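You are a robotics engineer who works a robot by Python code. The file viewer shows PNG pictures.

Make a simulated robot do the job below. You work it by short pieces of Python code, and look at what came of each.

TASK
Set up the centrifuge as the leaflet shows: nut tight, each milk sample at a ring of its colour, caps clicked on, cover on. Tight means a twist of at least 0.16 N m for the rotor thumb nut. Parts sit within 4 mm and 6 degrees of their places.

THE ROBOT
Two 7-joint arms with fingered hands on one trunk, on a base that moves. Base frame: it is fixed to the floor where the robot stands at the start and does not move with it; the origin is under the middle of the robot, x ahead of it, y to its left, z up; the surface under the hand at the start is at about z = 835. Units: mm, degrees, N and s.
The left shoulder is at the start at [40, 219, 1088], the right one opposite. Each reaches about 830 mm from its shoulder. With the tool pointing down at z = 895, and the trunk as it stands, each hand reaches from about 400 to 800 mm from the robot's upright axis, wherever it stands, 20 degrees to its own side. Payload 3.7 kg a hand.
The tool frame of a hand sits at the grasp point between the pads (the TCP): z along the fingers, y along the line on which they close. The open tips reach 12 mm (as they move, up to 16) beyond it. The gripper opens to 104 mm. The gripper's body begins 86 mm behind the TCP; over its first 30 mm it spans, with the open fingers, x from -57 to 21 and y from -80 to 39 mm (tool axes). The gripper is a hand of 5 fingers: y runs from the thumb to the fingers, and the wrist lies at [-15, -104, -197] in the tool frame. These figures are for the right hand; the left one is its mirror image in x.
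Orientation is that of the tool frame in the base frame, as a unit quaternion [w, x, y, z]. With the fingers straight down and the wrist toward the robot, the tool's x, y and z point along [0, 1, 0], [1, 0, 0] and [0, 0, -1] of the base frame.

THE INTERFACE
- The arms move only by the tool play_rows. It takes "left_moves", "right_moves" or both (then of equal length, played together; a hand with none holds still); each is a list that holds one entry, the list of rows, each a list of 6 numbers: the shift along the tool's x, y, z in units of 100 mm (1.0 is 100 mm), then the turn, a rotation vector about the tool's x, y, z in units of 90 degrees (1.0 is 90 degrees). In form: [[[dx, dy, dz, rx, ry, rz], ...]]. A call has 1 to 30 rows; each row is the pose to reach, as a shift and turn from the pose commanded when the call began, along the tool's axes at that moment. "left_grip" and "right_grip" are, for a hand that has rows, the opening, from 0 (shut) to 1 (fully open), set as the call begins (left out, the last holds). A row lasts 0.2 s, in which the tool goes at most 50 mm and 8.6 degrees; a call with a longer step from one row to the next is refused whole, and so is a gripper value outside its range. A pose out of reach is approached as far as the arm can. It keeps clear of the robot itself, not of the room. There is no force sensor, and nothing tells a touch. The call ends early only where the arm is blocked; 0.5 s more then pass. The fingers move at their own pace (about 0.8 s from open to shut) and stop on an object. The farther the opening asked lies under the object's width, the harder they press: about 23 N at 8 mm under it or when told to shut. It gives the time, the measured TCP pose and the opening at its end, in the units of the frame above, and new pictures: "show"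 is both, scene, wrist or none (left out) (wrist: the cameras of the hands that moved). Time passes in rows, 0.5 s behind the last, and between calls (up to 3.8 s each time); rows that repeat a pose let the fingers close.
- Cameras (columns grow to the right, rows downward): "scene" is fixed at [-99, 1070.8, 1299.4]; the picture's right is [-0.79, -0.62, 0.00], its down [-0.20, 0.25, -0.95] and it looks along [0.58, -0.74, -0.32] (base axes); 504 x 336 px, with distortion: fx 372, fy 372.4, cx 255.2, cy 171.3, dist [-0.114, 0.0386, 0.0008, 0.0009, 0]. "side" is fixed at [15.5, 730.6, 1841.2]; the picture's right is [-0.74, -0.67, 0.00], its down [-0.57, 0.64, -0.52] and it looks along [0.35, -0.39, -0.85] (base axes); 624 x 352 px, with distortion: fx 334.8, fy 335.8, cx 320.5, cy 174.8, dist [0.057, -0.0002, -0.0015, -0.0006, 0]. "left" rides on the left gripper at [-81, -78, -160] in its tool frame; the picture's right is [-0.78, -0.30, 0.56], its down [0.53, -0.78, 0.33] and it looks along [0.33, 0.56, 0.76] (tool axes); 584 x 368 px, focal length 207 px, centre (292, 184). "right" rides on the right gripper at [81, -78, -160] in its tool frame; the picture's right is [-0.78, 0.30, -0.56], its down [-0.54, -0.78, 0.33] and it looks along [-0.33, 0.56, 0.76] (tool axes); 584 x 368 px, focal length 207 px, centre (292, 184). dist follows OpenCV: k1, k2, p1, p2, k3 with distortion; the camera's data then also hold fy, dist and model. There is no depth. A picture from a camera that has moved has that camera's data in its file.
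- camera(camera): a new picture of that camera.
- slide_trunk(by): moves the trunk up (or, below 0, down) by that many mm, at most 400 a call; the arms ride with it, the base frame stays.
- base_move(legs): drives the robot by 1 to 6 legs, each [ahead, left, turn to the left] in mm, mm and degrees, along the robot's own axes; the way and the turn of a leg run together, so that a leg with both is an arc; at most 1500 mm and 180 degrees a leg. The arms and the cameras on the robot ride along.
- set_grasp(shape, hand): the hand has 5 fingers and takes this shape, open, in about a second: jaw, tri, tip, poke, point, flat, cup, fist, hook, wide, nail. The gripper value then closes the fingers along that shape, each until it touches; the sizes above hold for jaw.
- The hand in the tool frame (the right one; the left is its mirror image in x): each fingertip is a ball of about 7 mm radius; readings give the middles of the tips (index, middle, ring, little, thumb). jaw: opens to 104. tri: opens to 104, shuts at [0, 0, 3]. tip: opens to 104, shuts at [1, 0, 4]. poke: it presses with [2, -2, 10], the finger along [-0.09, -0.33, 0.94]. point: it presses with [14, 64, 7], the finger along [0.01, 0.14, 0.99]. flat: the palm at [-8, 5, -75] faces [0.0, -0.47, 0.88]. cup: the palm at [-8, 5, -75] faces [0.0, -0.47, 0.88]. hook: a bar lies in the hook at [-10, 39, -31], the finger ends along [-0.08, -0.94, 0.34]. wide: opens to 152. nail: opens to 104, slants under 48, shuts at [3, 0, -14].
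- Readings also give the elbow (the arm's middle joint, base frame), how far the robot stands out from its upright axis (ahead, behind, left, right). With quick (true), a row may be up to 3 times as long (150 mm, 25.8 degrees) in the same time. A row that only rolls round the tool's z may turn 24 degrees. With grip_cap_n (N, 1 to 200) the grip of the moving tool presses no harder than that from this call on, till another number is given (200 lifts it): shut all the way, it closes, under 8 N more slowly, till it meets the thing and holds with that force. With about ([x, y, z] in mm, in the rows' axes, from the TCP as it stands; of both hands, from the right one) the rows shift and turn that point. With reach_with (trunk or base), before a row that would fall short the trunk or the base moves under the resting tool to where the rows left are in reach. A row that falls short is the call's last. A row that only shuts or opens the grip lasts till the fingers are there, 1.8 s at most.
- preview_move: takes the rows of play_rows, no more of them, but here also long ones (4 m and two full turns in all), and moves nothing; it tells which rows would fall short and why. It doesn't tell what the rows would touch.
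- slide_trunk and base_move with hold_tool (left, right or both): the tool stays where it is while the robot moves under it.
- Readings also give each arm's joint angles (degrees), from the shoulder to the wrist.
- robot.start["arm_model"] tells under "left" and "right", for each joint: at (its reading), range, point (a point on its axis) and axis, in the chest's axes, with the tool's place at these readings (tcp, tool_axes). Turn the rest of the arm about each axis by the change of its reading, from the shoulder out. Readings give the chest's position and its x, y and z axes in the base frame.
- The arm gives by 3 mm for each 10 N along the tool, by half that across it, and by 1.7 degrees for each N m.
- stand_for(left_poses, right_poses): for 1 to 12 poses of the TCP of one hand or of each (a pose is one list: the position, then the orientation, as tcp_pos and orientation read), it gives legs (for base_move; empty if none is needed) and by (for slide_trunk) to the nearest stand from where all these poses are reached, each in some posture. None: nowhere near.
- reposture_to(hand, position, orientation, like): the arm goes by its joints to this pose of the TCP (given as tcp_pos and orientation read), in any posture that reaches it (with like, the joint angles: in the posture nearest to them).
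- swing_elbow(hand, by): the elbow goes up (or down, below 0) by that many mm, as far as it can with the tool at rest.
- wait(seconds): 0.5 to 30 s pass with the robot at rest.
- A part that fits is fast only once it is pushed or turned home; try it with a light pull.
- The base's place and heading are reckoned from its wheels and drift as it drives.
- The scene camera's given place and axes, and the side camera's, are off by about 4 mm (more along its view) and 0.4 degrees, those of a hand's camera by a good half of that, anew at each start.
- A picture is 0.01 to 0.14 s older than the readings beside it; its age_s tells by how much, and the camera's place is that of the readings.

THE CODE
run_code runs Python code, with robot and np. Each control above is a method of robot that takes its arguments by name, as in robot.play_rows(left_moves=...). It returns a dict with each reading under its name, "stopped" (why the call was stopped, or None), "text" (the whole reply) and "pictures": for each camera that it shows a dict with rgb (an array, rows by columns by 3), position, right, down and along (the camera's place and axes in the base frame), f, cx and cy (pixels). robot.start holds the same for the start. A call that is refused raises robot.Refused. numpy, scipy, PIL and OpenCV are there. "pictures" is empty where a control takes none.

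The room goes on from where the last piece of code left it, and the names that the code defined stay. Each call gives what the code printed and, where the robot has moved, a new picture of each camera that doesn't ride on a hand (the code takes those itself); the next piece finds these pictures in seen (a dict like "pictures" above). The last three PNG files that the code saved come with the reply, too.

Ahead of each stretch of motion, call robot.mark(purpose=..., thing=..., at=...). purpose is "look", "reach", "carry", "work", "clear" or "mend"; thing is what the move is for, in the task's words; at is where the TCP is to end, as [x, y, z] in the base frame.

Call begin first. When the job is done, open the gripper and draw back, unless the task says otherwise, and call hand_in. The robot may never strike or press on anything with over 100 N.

Request:
begin()

```text
The code runs in /workdir/runs/start0.
t: 0.0
left_tcp_pos: [272.5, 370.5, 1231.5]
left_orientation: [0.0, 0.708, 0.707, -0.001]
left_width: 103.7
left_shape: jaw
left_fingertips: [[-5.5, 58.0, 2.7], [11.0, 58.8, 4.0], [28.3, 59.6, -0.4], [43.3, 57.3, -19.1], [0.3, -59.0, 2.1]]
left_joint angles: [31.8, 122.4, 19.3, 105.6, 124.4, -92.4, 23.4]
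left_elbow: [-38.2, 483.6, 1245.6]
right_tcp_pos: [419.5, 69.3, 1254.8]
right_orientation: [0.0, 0.707, 0.707, -0.001]
right_width: 103.5
right_shape: jaw
right_fingertips: [[6.6, 57.7, 2.6], [-11.6, 59.9, 3.7], [-28.0, 59.6, 0.5], [-42.6, 57.1, -19.7], [0.2, -58.7, 2.2]]
right_joint angles: [138.7, 1.0, -83.1, 66.9, -81.8, 101.0, -112.6]
right_elbow: [246.7, -202.1, 1328.5]
trunk travel left (down, up): [-325.0, 146.0]
robot x, y, heading: [-0.5, -1.2, 0.2]
stands out: [496.0, 388.0, 563.0, 273.0]
chest position: [0.1, 2.5, 1086.6]
chest axes: [[1.0, 0.0, -0.0001], [0.0, 1.0, -0.0021], [0.0001, 0.0021, 1.0]]
at 0 s; pictures: scene, side
```

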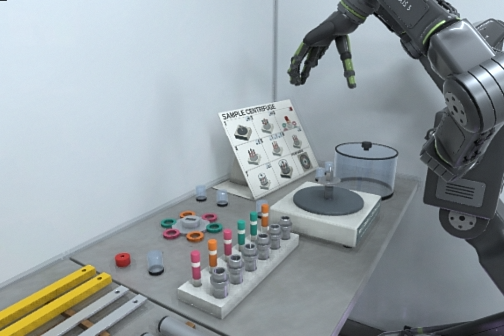

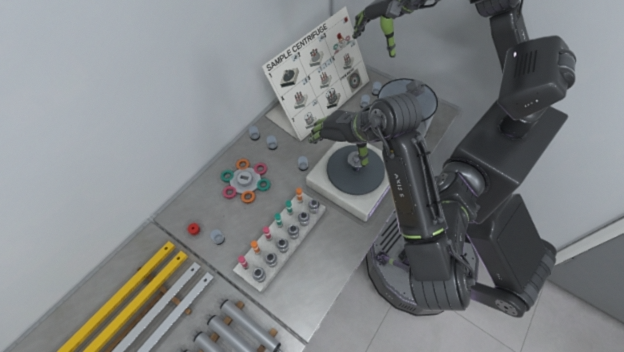

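```python
import numpy as np, cv2, json
from PIL import Image
print(robot.start.keys())
print(robot.start['arm_model'])
P={}
for c in ['scene','side','left','right']:
    r=robot.camera(camera=c)
    p=r['pictures'][c]; P[c]=p
    print(c,{k:v for k,v in p.items() if k!='rgb'})
def save(im,name,s=1):
    im=np.asarray(im)
    if s!=1: im=cv2.resize(im,None,fx=s,fy=s,interpolation=cv2.INTER_CUBIC)
    Image.fromarray(im).save(name)
save(P['left']['rgb'],'l.png',2);save(P['right']['rgb'],'r.png',2);save(P['scene']['rgb'],'sc.png',3)
```

```text
dict_keys(['stopped', 'text', 't', 'left_tcp_pos', 'left_orientation', 'left_width', 'left_shape', 'left_fingertips', 'left_joint angles', 'left_elbow', 'right_tcp_pos', 'right_orientation', 'right_width', 'right_shape', 'right_fingertips', 'right_joint angles', 'right_elbow', 'trunk travel left (down, up)', 'robot x, y, heading', 'stands out', 'chest position', 'chest axes', 'pictures', 'arm_model'])
{'left': {'at': [31.81, 122.43, 19.29, 105.58, 124.44, -92.39, 23.43], 'range': [[-66.0, 170.0], [-23.0, 147.0], [-147.0, 147.0], [2.0, 144.0], [-164.0, 164.0], [-115.0, 115.0], [-172.0, 172.0]], 'point': [[39.9, 148.4, 0.9], [39.9, 216.9, 1.0], [13.0, 297.1, 44.6], [-36.7, 480.7, 160.8], [27.6, 458.7, 228.3], [168.4, 379.4, 344.7], [201.5, 379.5, 300.8]], 'axis': [[0.0, -1.0, -0.0021], [0.8497, -0.0011, 0.5272], [0.2828, -0.8431, -0.4575], [0.7007, 0.5073, -0.5017], [-0.7069, 0.3985, -0.5843], [-0.3167, -0.9171, -0.2422], [-0.6024, -0.0028, 0.7982]], 'slides': [False, False, False, False, False, False, False], 'tcp': [272.9, 365.0, 147.5], 'tool_axes': [[-0.0008, 1.0, 0.0029], [1.0, 0.0008, 0.0007], [0.0007, 0.0029, -1.0]]}, 'right': {'at': [138.69, 1.0, -83.05, 66.88, -81.81, 100.99, -112.59], 'range': [[-66.0, 170.0], [-23.0, 147.0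], [-147.0, 147.0], [2.0, 144.0], [-164.0, 164.0], [-115.0, 115.0], [-172.0, 172.0]], 'point': [[39.9, -152.9, 0.3], [39.9, -221.4, 0.1], [102.7, -223.2, 71.6], [247.6, -207.6, 240.3], [277.8, -130.9, 289.2], [314.9, 49.3, 365.3], [348.0, 49.5, 321.3]], 'axis': [[0.0, -1.0, -0.0021], [0.7512, 0.0014, -0.66], [0.6599, -0.0191, 0.7511], [-0.7471, -0.1223, 0.6534], [0.1861, 0.9051, 0.3822], [-0.738, 0.3856, -0.5538], [0.6012, 0.0032, -0.7991]], 'slides': [False, False, False, False, False, False, False], 'tcp': [419.2, 65.1, 168.0], 'tool_axes': [[-0.0007, 1.0, 0.0035], [1.0, 0.0007, -0.0007], [-0.0007, 0.0035, -1.0]]}}
scene {'position': array([ -99. , 1070.8, 1299.4]), 'right': array([-0.786 , -0.6182,  0.    ]), 'down': array([-0.2001,  0.2544, -0.9462]), 'along': array([ 0.5849, -0.7437, -0.3237]), 'f': 372.0, 'cx': 255.2, 'cy': 171.3, 'fy': 372.4, 'dist': array([-0.114 ,  0.0386,  0.0008,  0.0009,  0.    ]), 'model': 'radial', 'age_s': 0.044}
side {'position': array([  15.5,  730.6, 1841.2]), 'right': array([-0.7431, -0.6692,  0.    ]), 'down': array([-0.5718,  0.635 , -0.5194]), 'along': array([ 0.3476, -0.386 , -0.8545]), 'f': 334.8, 'cx': 320.5, 'cy': 174.8, 'fy': 335.8, 'dist': array([ 0.057 , -0.0002, -0.0015, -0.0006,  0.    ]), 'model': 'radial', 'age_s': 0.028}
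left {'position': array([ 195.8,  289.6, 1392.5]), 'right': array([-0.2962, -0.7762, -0.5565]), 'down': array([-0.7772,  0.5346, -0.3319]), 'along': array([ 0.5552,  0.3342, -0.7617]), 'f': 207.4, 'cx': 292.0, 'cy': 184.0, 'age_s': 0.02}
right {'position': array([ 342.5,  149.3, 1414.1]), 'right': array([ 0.296 , -0.7761,  0.5567]), 'down': array([-0.7771, -0.5346, -0.3321]), 'along': array([ 0.5554, -0.3343, -0.7614]), 'f': 207.4, 'cx': 292.0, 'cy': 184.0, 'age_s': 0.035}
at 0 s; pictures: l.png, r.png, sc.png
```

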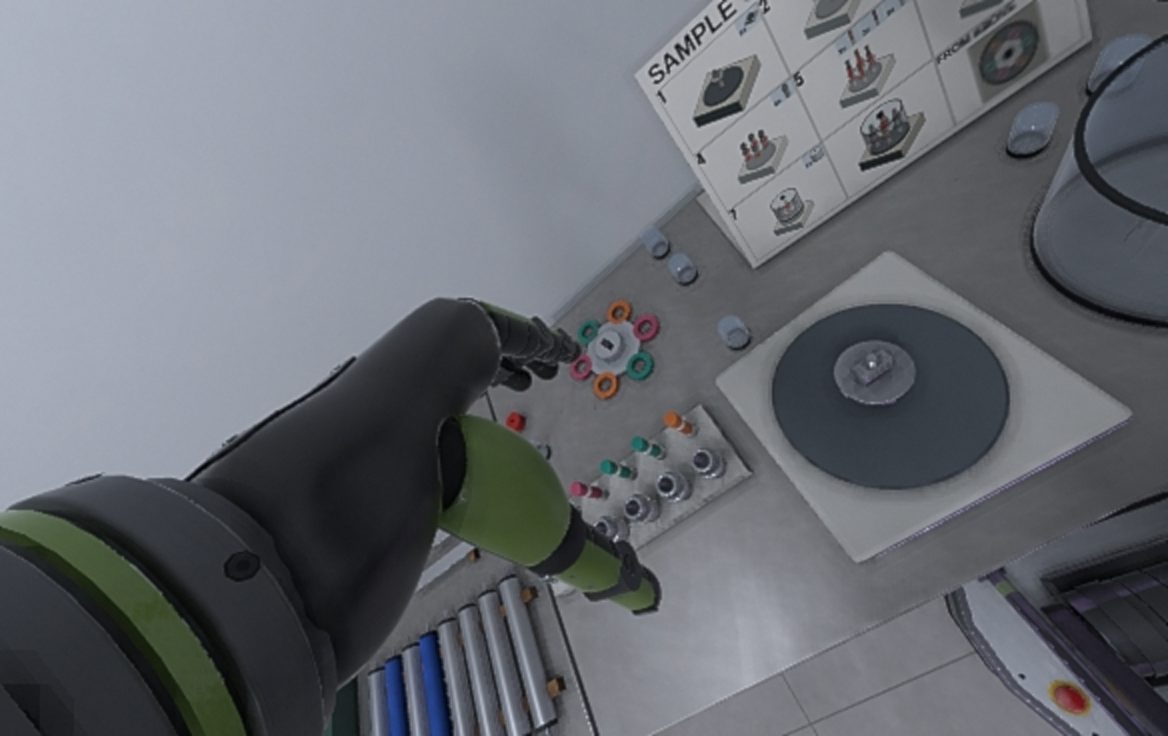

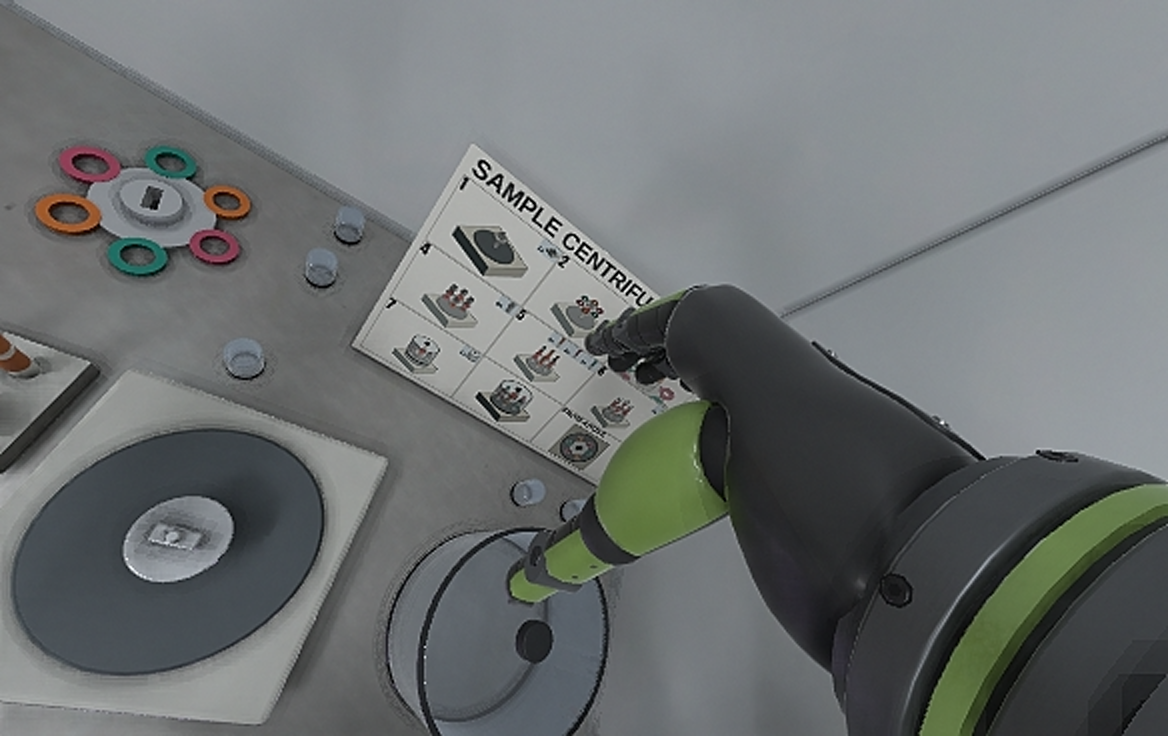

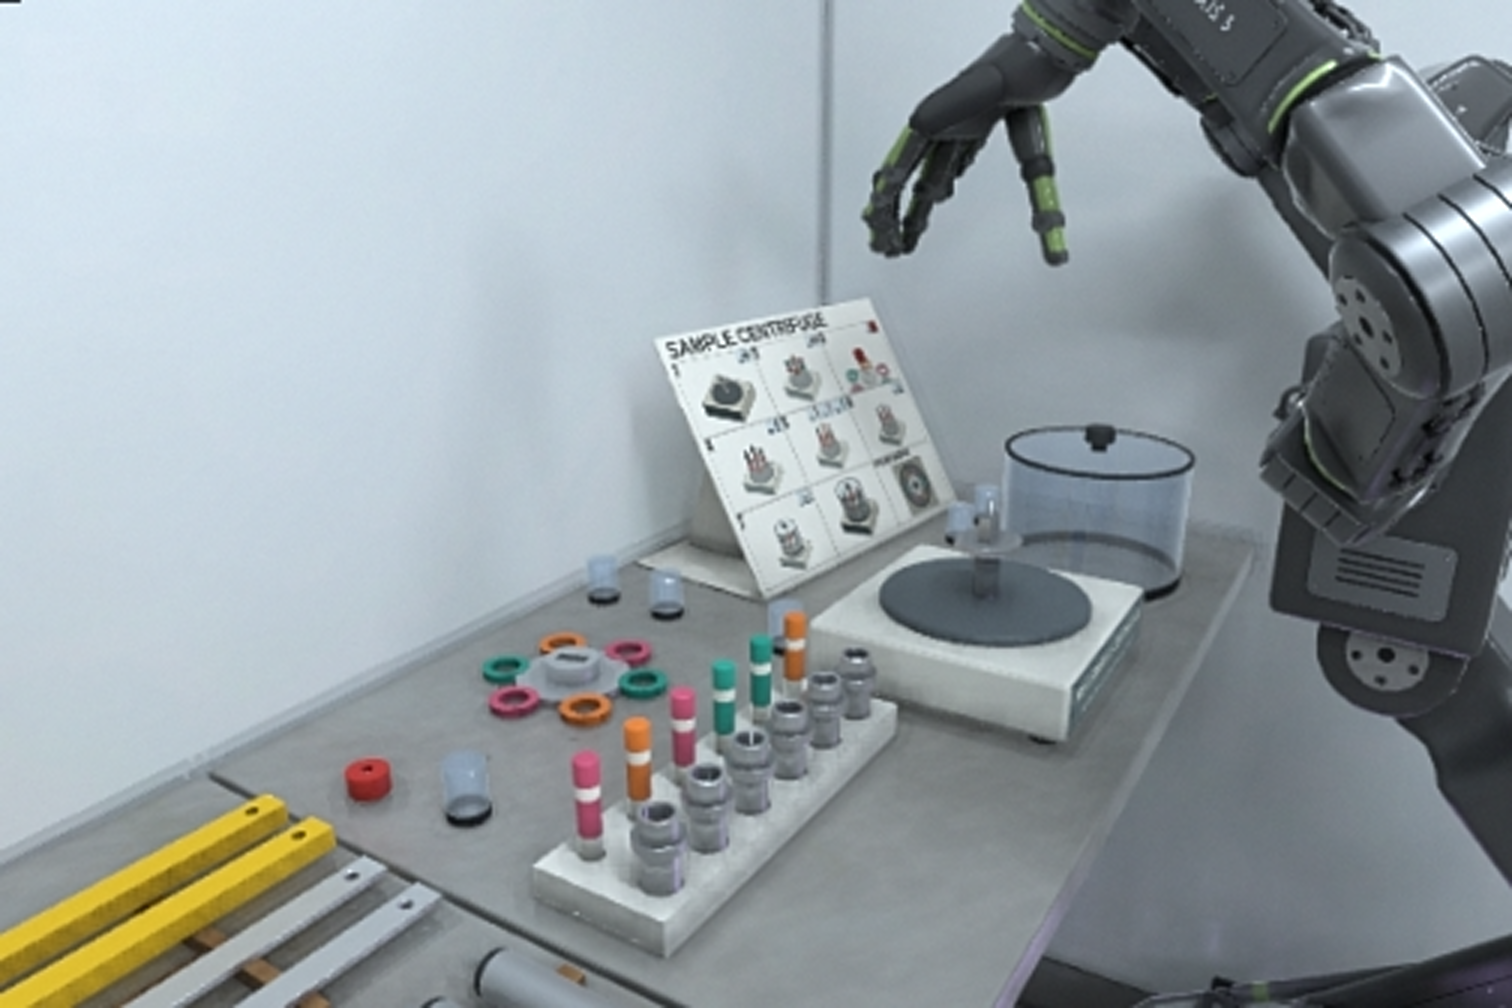

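```python
def grab(c,n=8):
    ims=[]
    for i in range(n):
        p=robot.camera(camera=c)['pictures'][c]
        ims.append(p['rgb'].astype(np.float32))
    p=dict(p); p['rgb']=np.clip(np.mean(ims,0),0,255).astype(np.uint8); p['sd']=np.std(ims,0).mean()
    return p
import time
t0=time.time()
for c in ['scene','side','left','right']:
    P[c]=grab(c,8); print(c,P[c]['sd'],time.time()-t0)
P0={k:dict(v) for k,v in P.items()}
def rect(im,pts,W=1200,H=1000):
    M=cv2.getPerspectiveTransform(np.float32(pts),np.float32([[0,0],[W,0],[W,H],[0,H]]))
    return cv2.warpPerspective(im,M,(W,H),flags=cv2.INTER_LANCZOS4)
save(rect(P['scene']['rgb'],np.array([[653,337],[868,298],[960,500],[765,597]])/3-1/3),'a.png')
save(rect(P['side']['rgb'],[[262,66],[346,6],[370,81],[300,140]]),'b.png')
save(rect(P['right']['rgb'],np.array([[473,143],[740,345],[600,487],[352,347]])/2-.25),'c.png')
```

```text
scene 0.84054625 6.428755044937134
side 0.71721655 12.28752326965332
left 8.447311 16.76065492630005
right 4.99286 21.190215826034546
at 0 s; pictures: a.png, b.png, c.png
```

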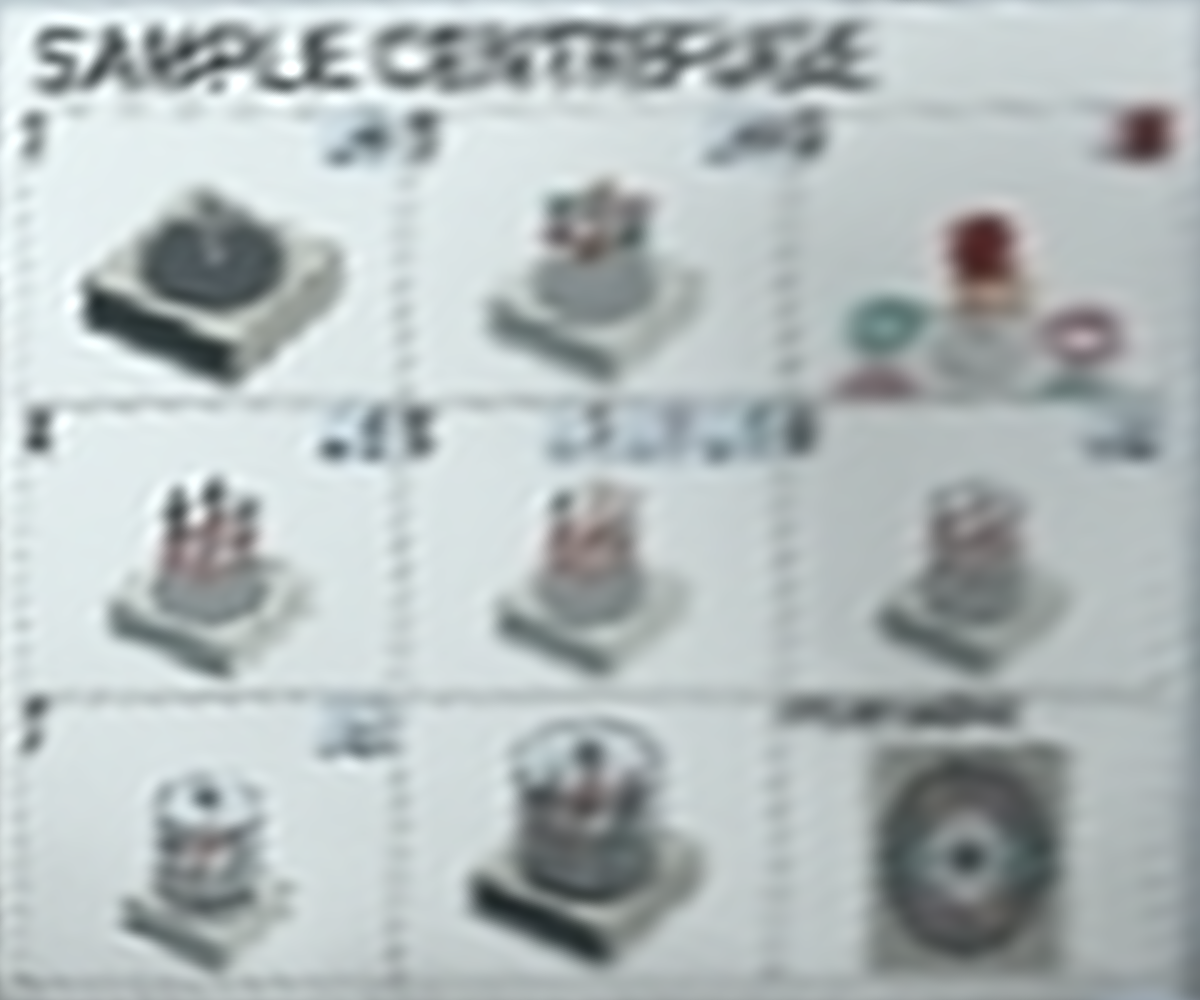

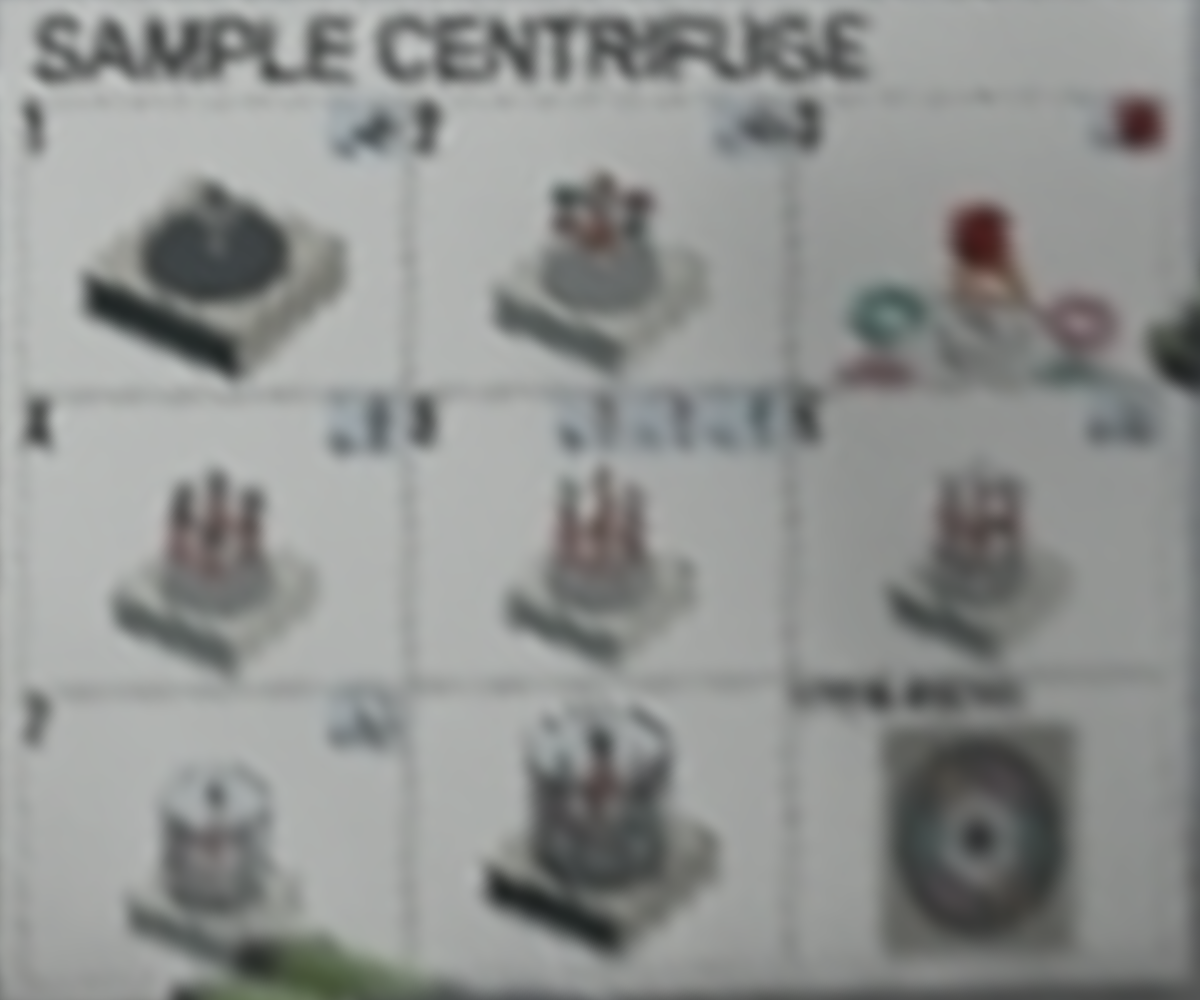

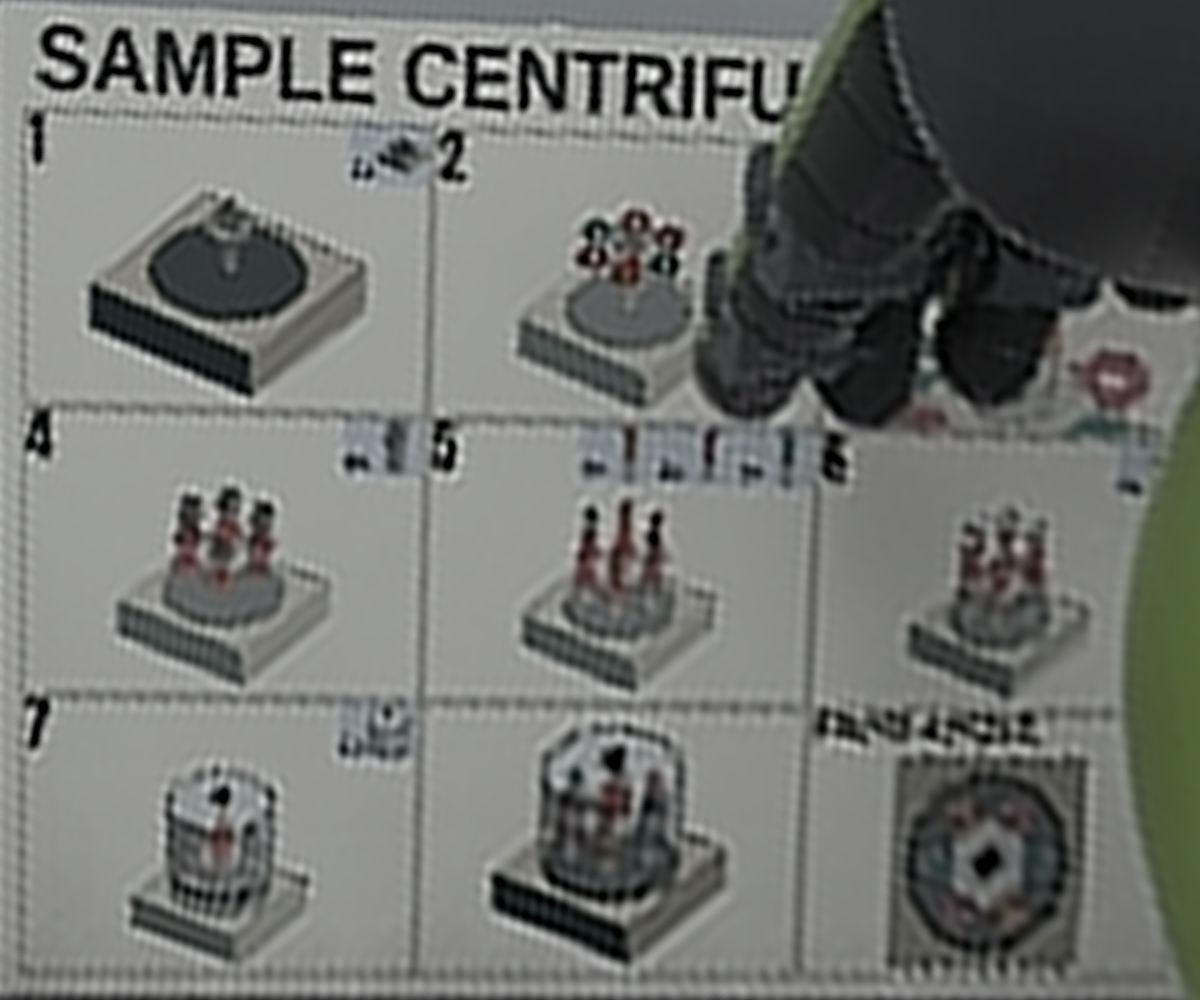

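```python
def crop(p,x0,y0,x1,y1,s,name=None,gain=1.0,grid=True,step=10):
    im=p['rgb'] if isinstance(p,dict) else p
    x0=int(max(0,x0));y0=int(max(0,y0));x1=int(min(im.shape[1],x1));y1=int(min(im.shape[0],y1))
    c=im[y0:y1,x0:x1].astype(np.float32)*gain
    c=np.clip(cv2.resize(c,None,fx=s,fy=s,interpolation=cv2.INTER_CUBIC),0,255).astype(np.uint8)
    c=np.ascontiguousarray(c)
    if grid:
        for x in range((x0+step-1)//step*step,x1,step):
            X=int((x-x0+.5)*s); cv2.line(c,(X,0),(X,8),(255,255,0),1); cv2.putText(c,str(x),(X-12,20),0,0.38,(255,255,0),1)
        for y in range((y0+step-1)//step*step,y1,step):
            Y=int((y-y0+.5)*s); cv2.line(c,(0,Y),(8,Y),(255,255,0),1); cv2.putText(c,str(y),(10,Y+4),0,0.38,(255,255,0),1)
    if name: Image.fromarray(c).save(name)
    return c
crop(P['scene'],170,190,320,325,8,'a.png')
crop(P['scene'],270,130,410,255,8,'b.png')
crop(P['scene'],105,175,245,285,9,'c.png');
```

```text
at 0 s; pictures: a.png, b.png, c.png
```

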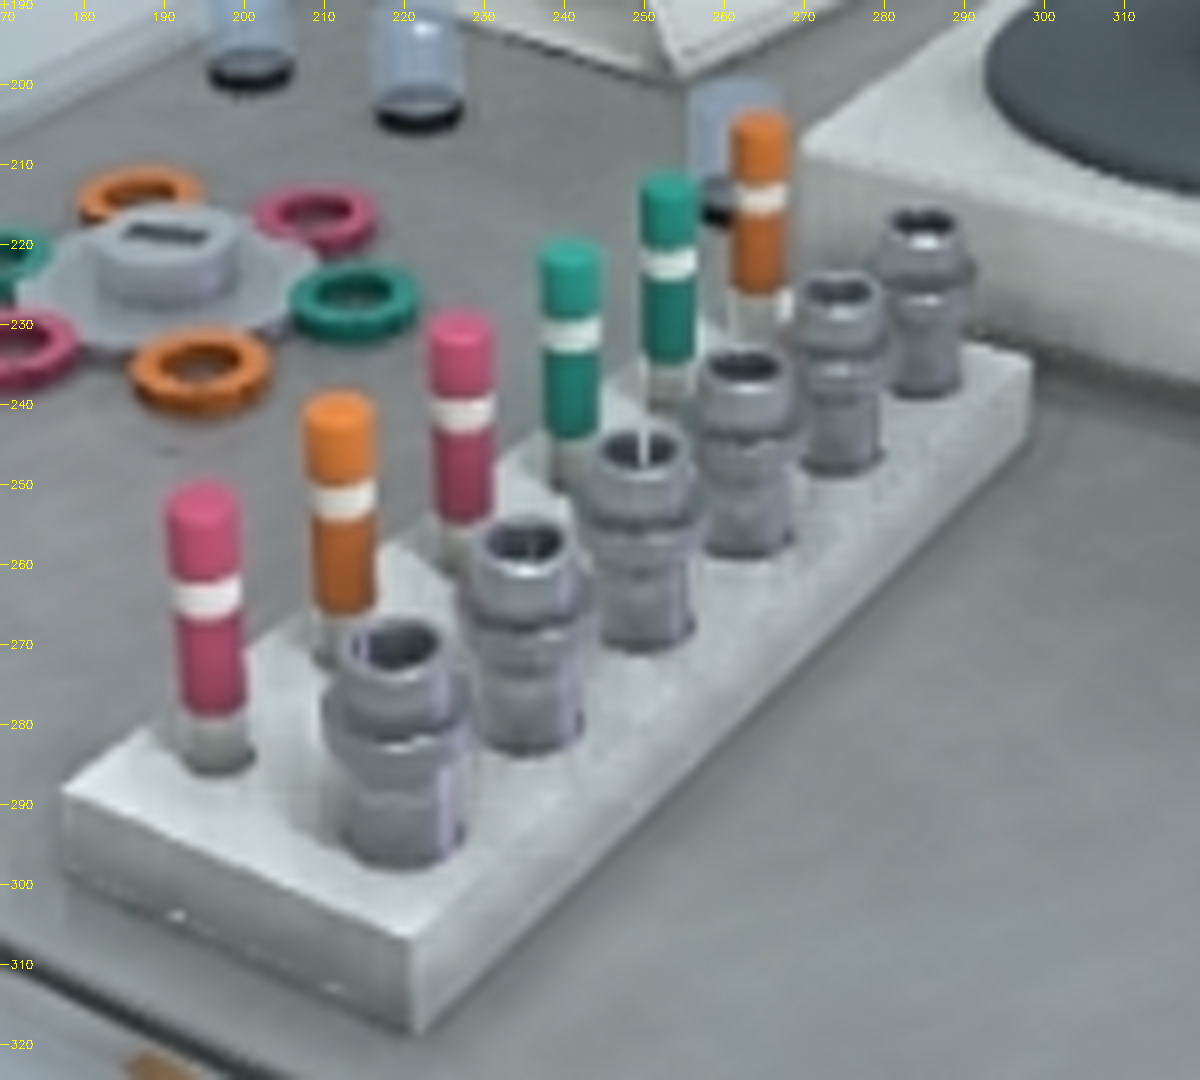

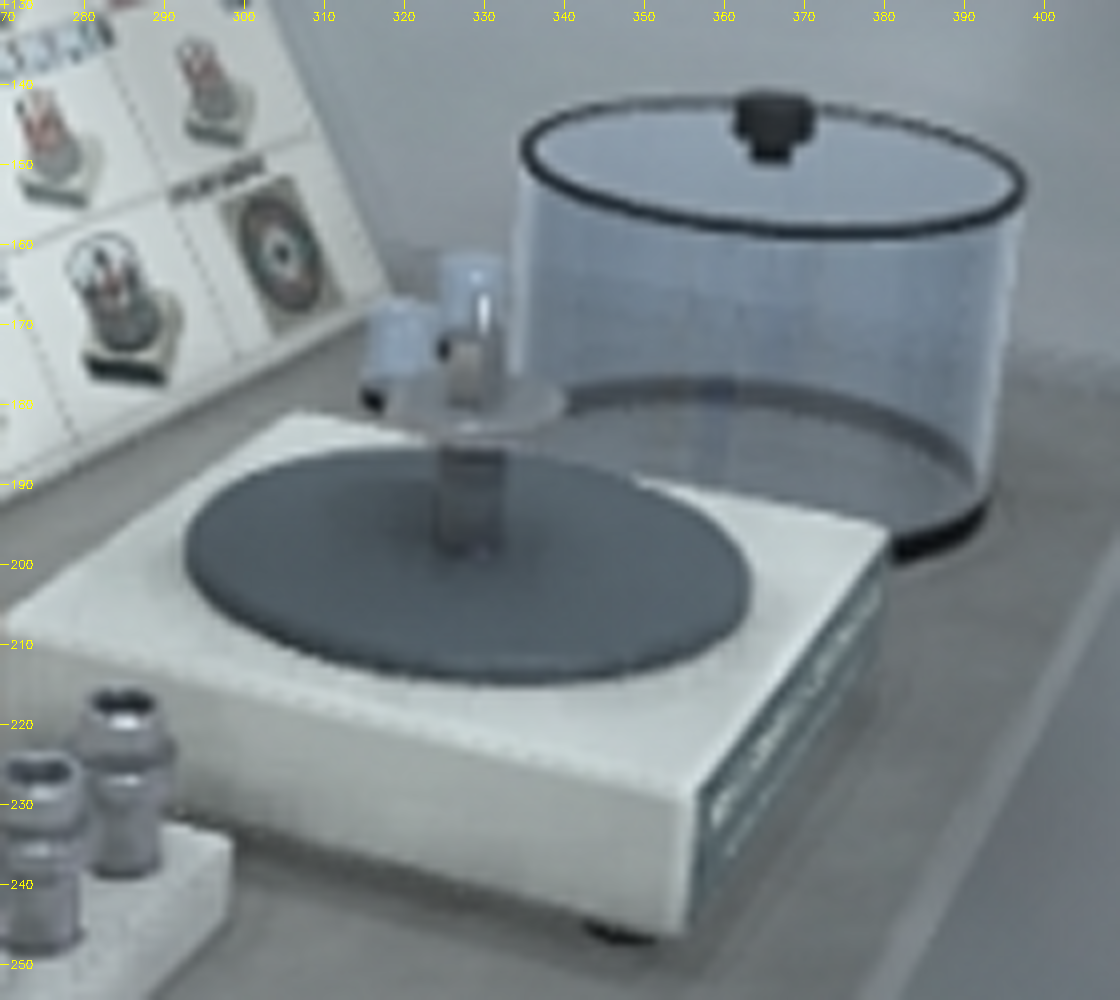

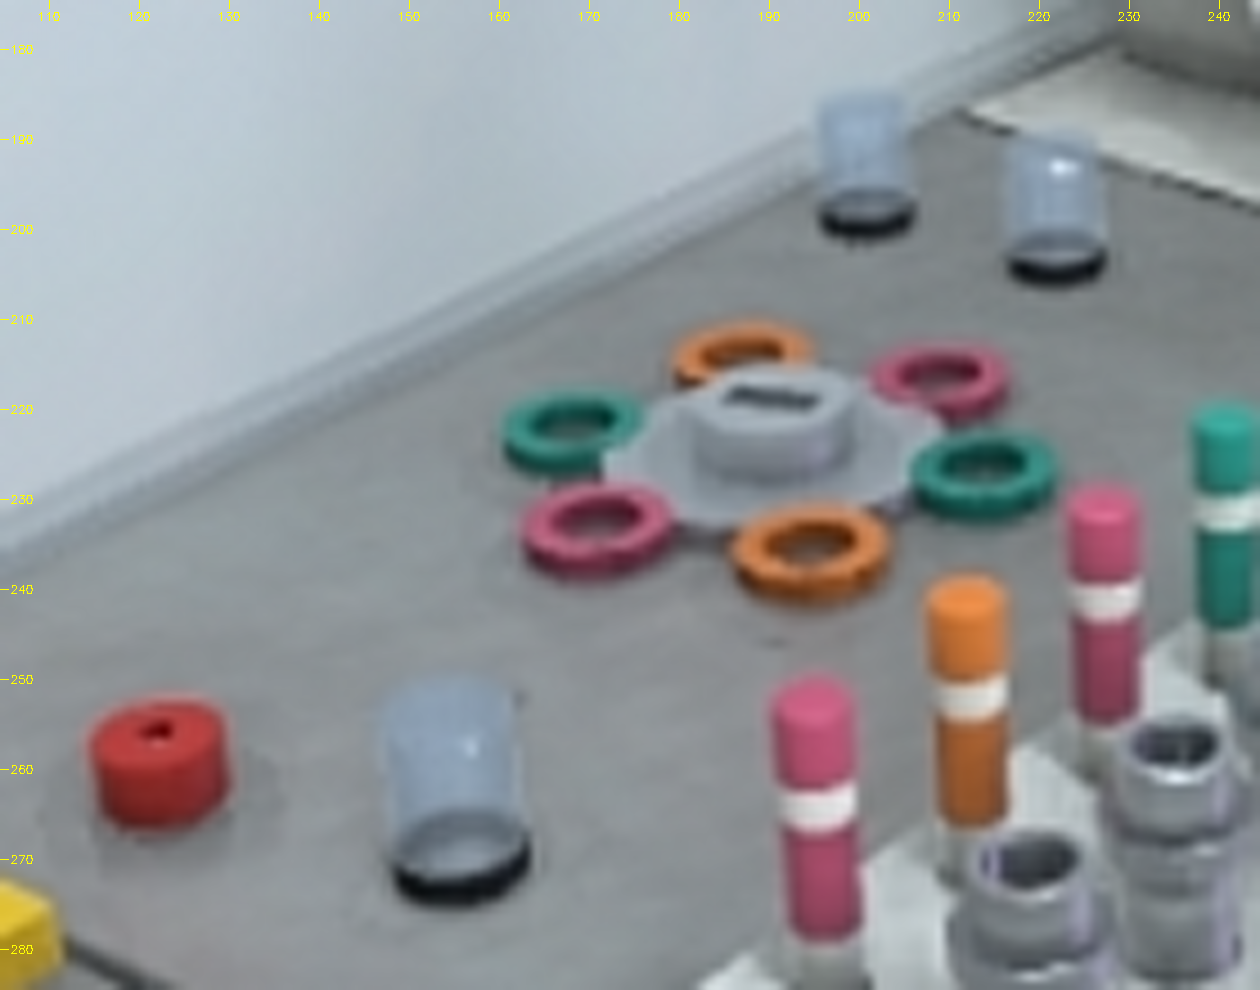

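```python
crop(P['right'],10,60,200,200,7,'a.png',1.3)
crop(P['right'],0,180,200,368,6,'b.png',1.3)
crop(P['left'],240,100,480,290,6,'c.png',1.4);
```

```text
at 0 s; pictures: a.png, b.png, c.png
```

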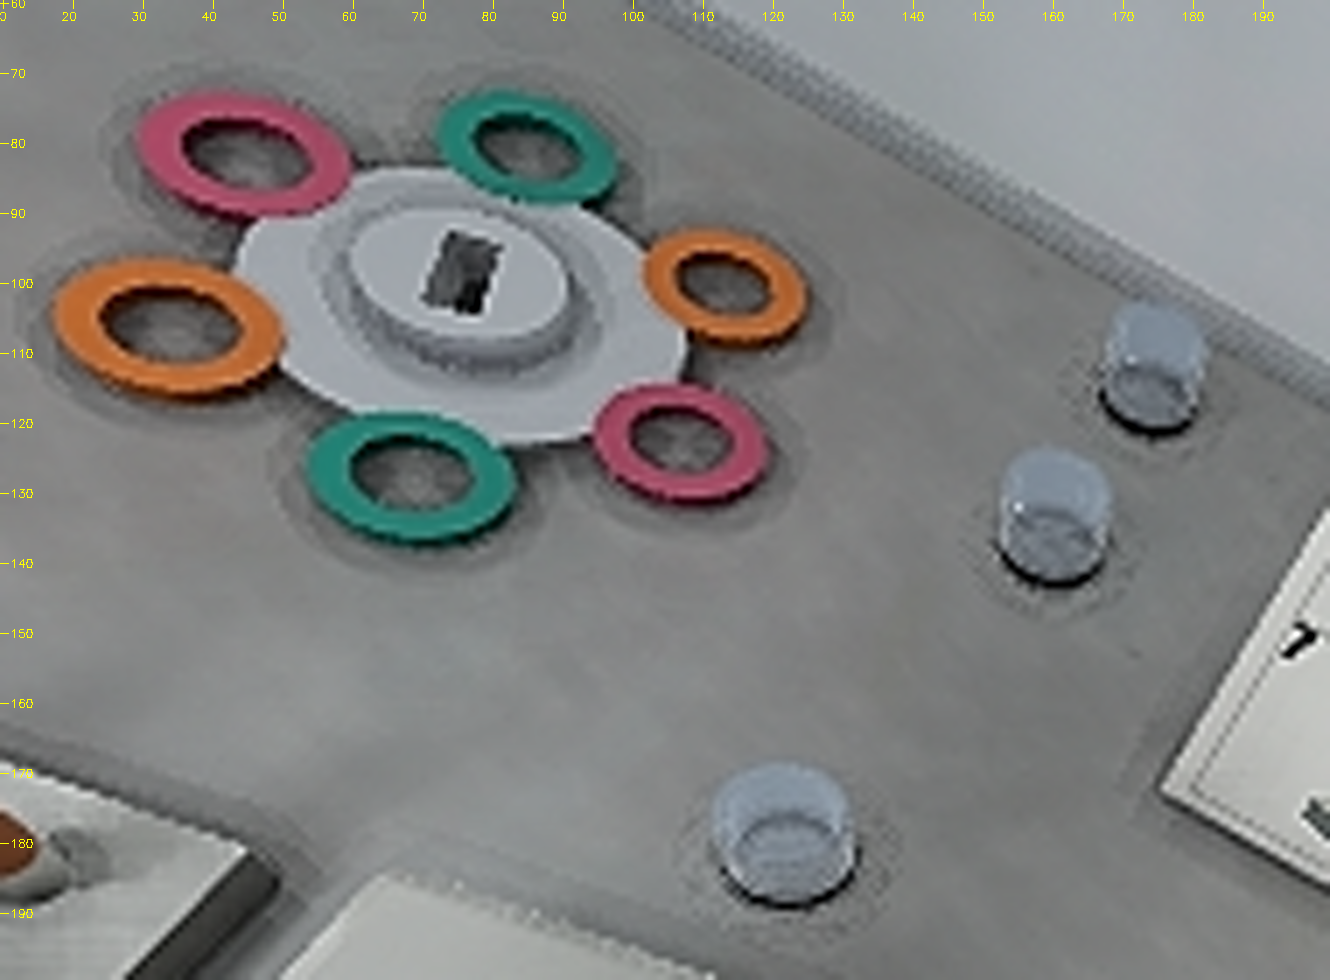

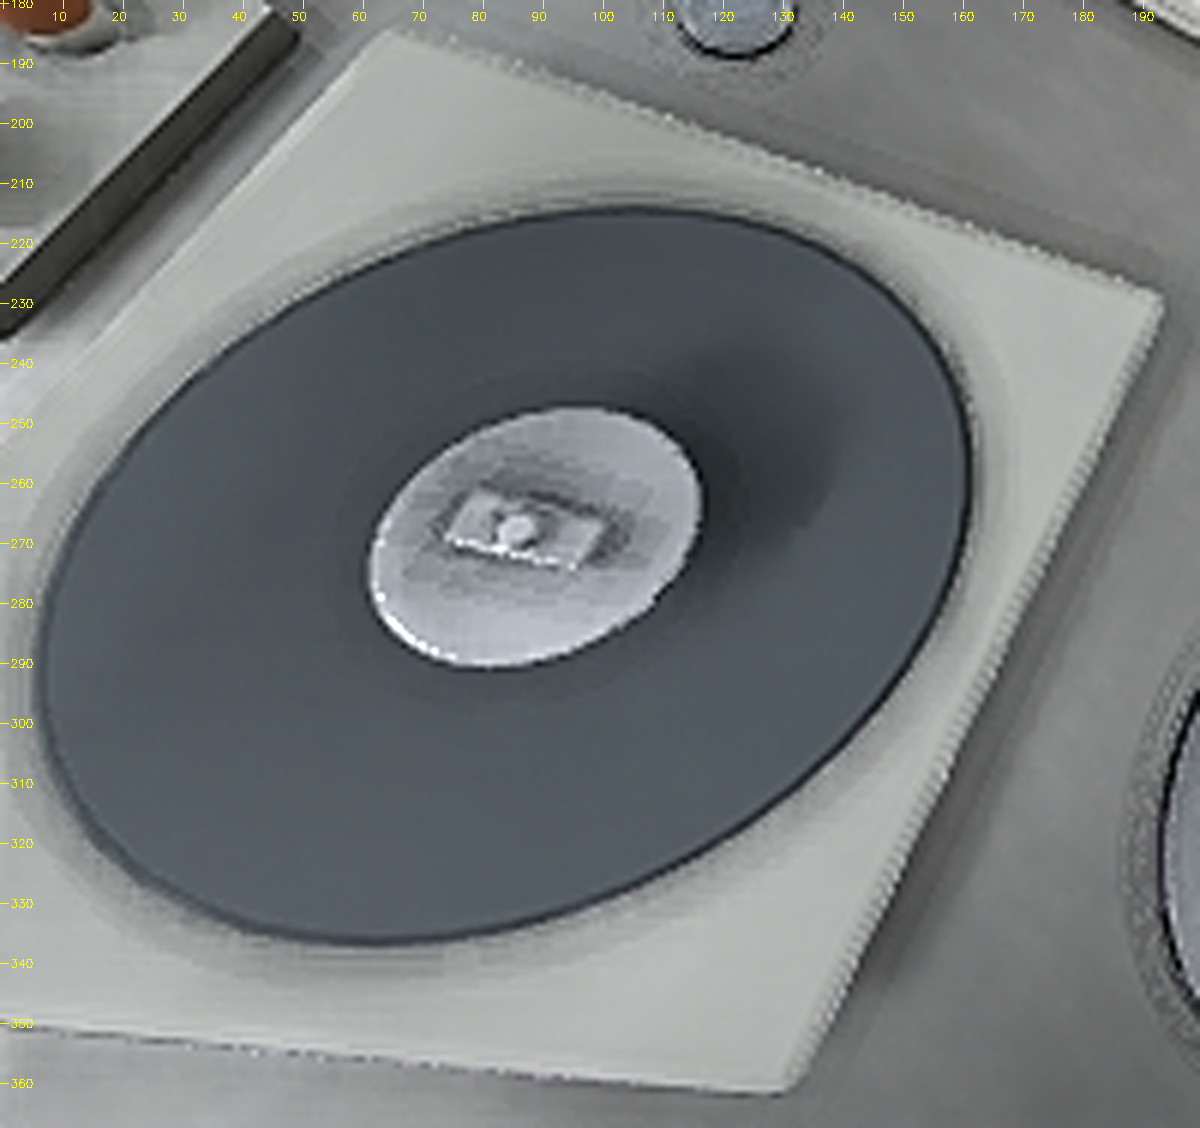

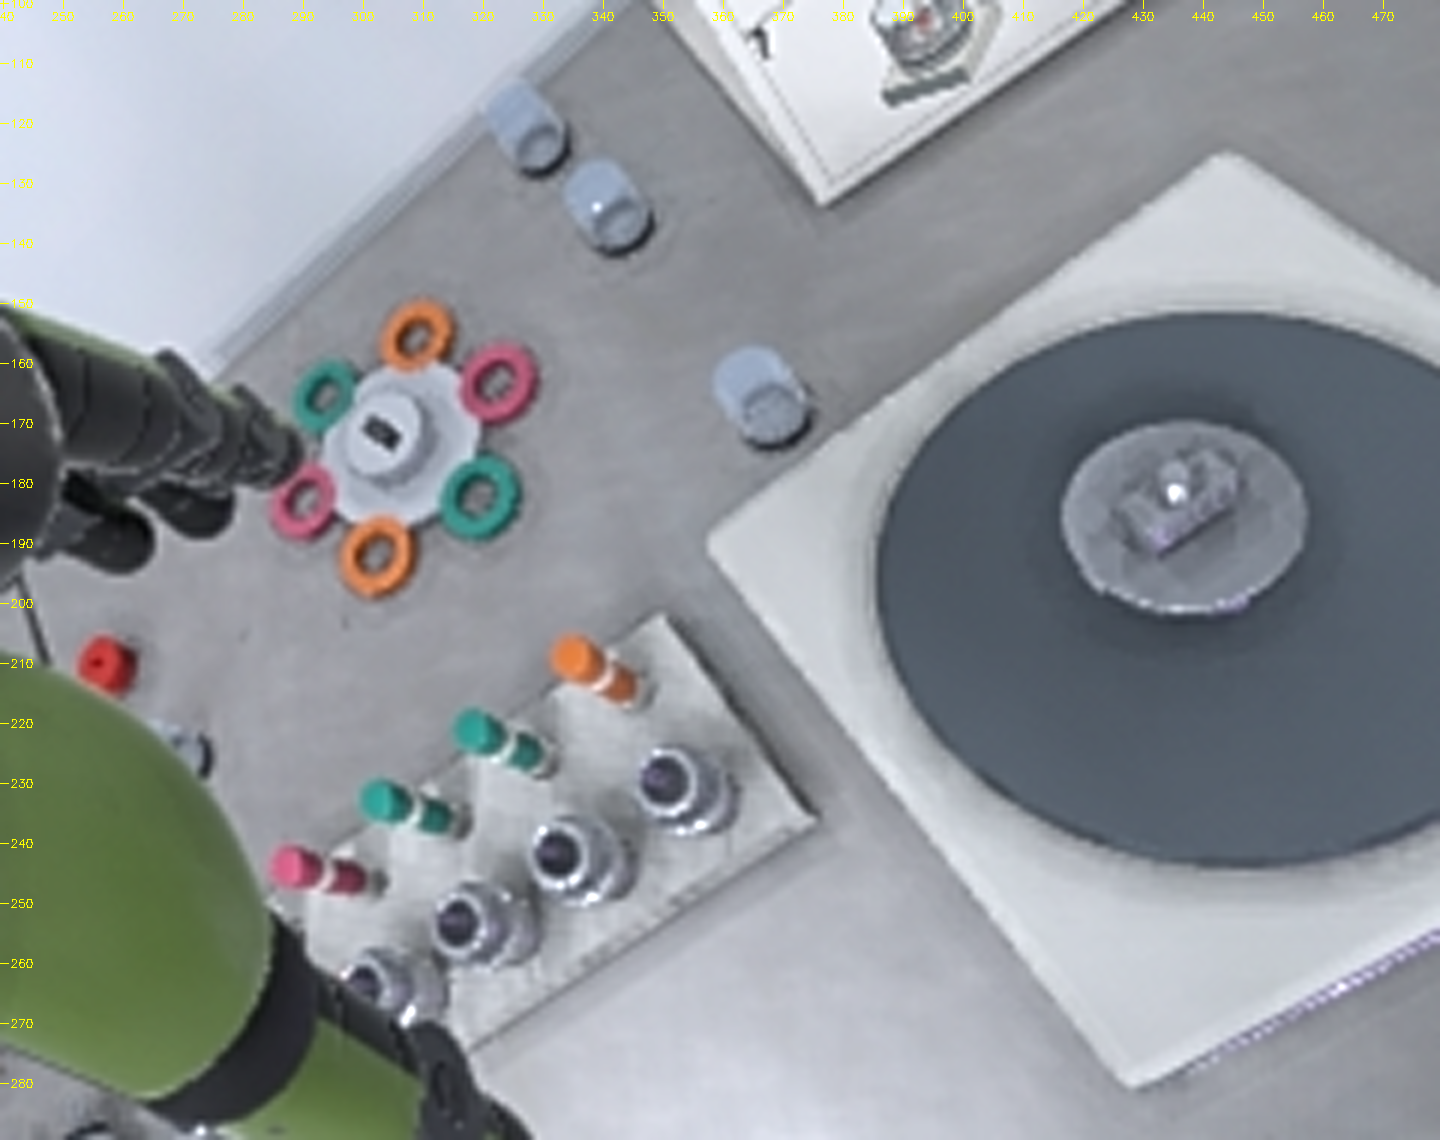

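```python
crop(P['side'],180,115,330,300,6,'a.png',1.3)
crop(P['side'],295,65,445,230,7,'b.png',1.3)
a=crop(P['left'],480,0,584,175,6,None,1.4)
b=crop(P['right'],180,220,320,368,7,None,1.3)
H=max(a.shape[0],b.shape[0])
pad=lambda x:np.pad(x,((0,H-x.shape[0]),(0,0),(0,0)))
Image.fromarray(np.hstack([pad(a),pad(b)])).save('c.png')
```

```text
at 0 s; pictures: a.png, b.png, c.png
```

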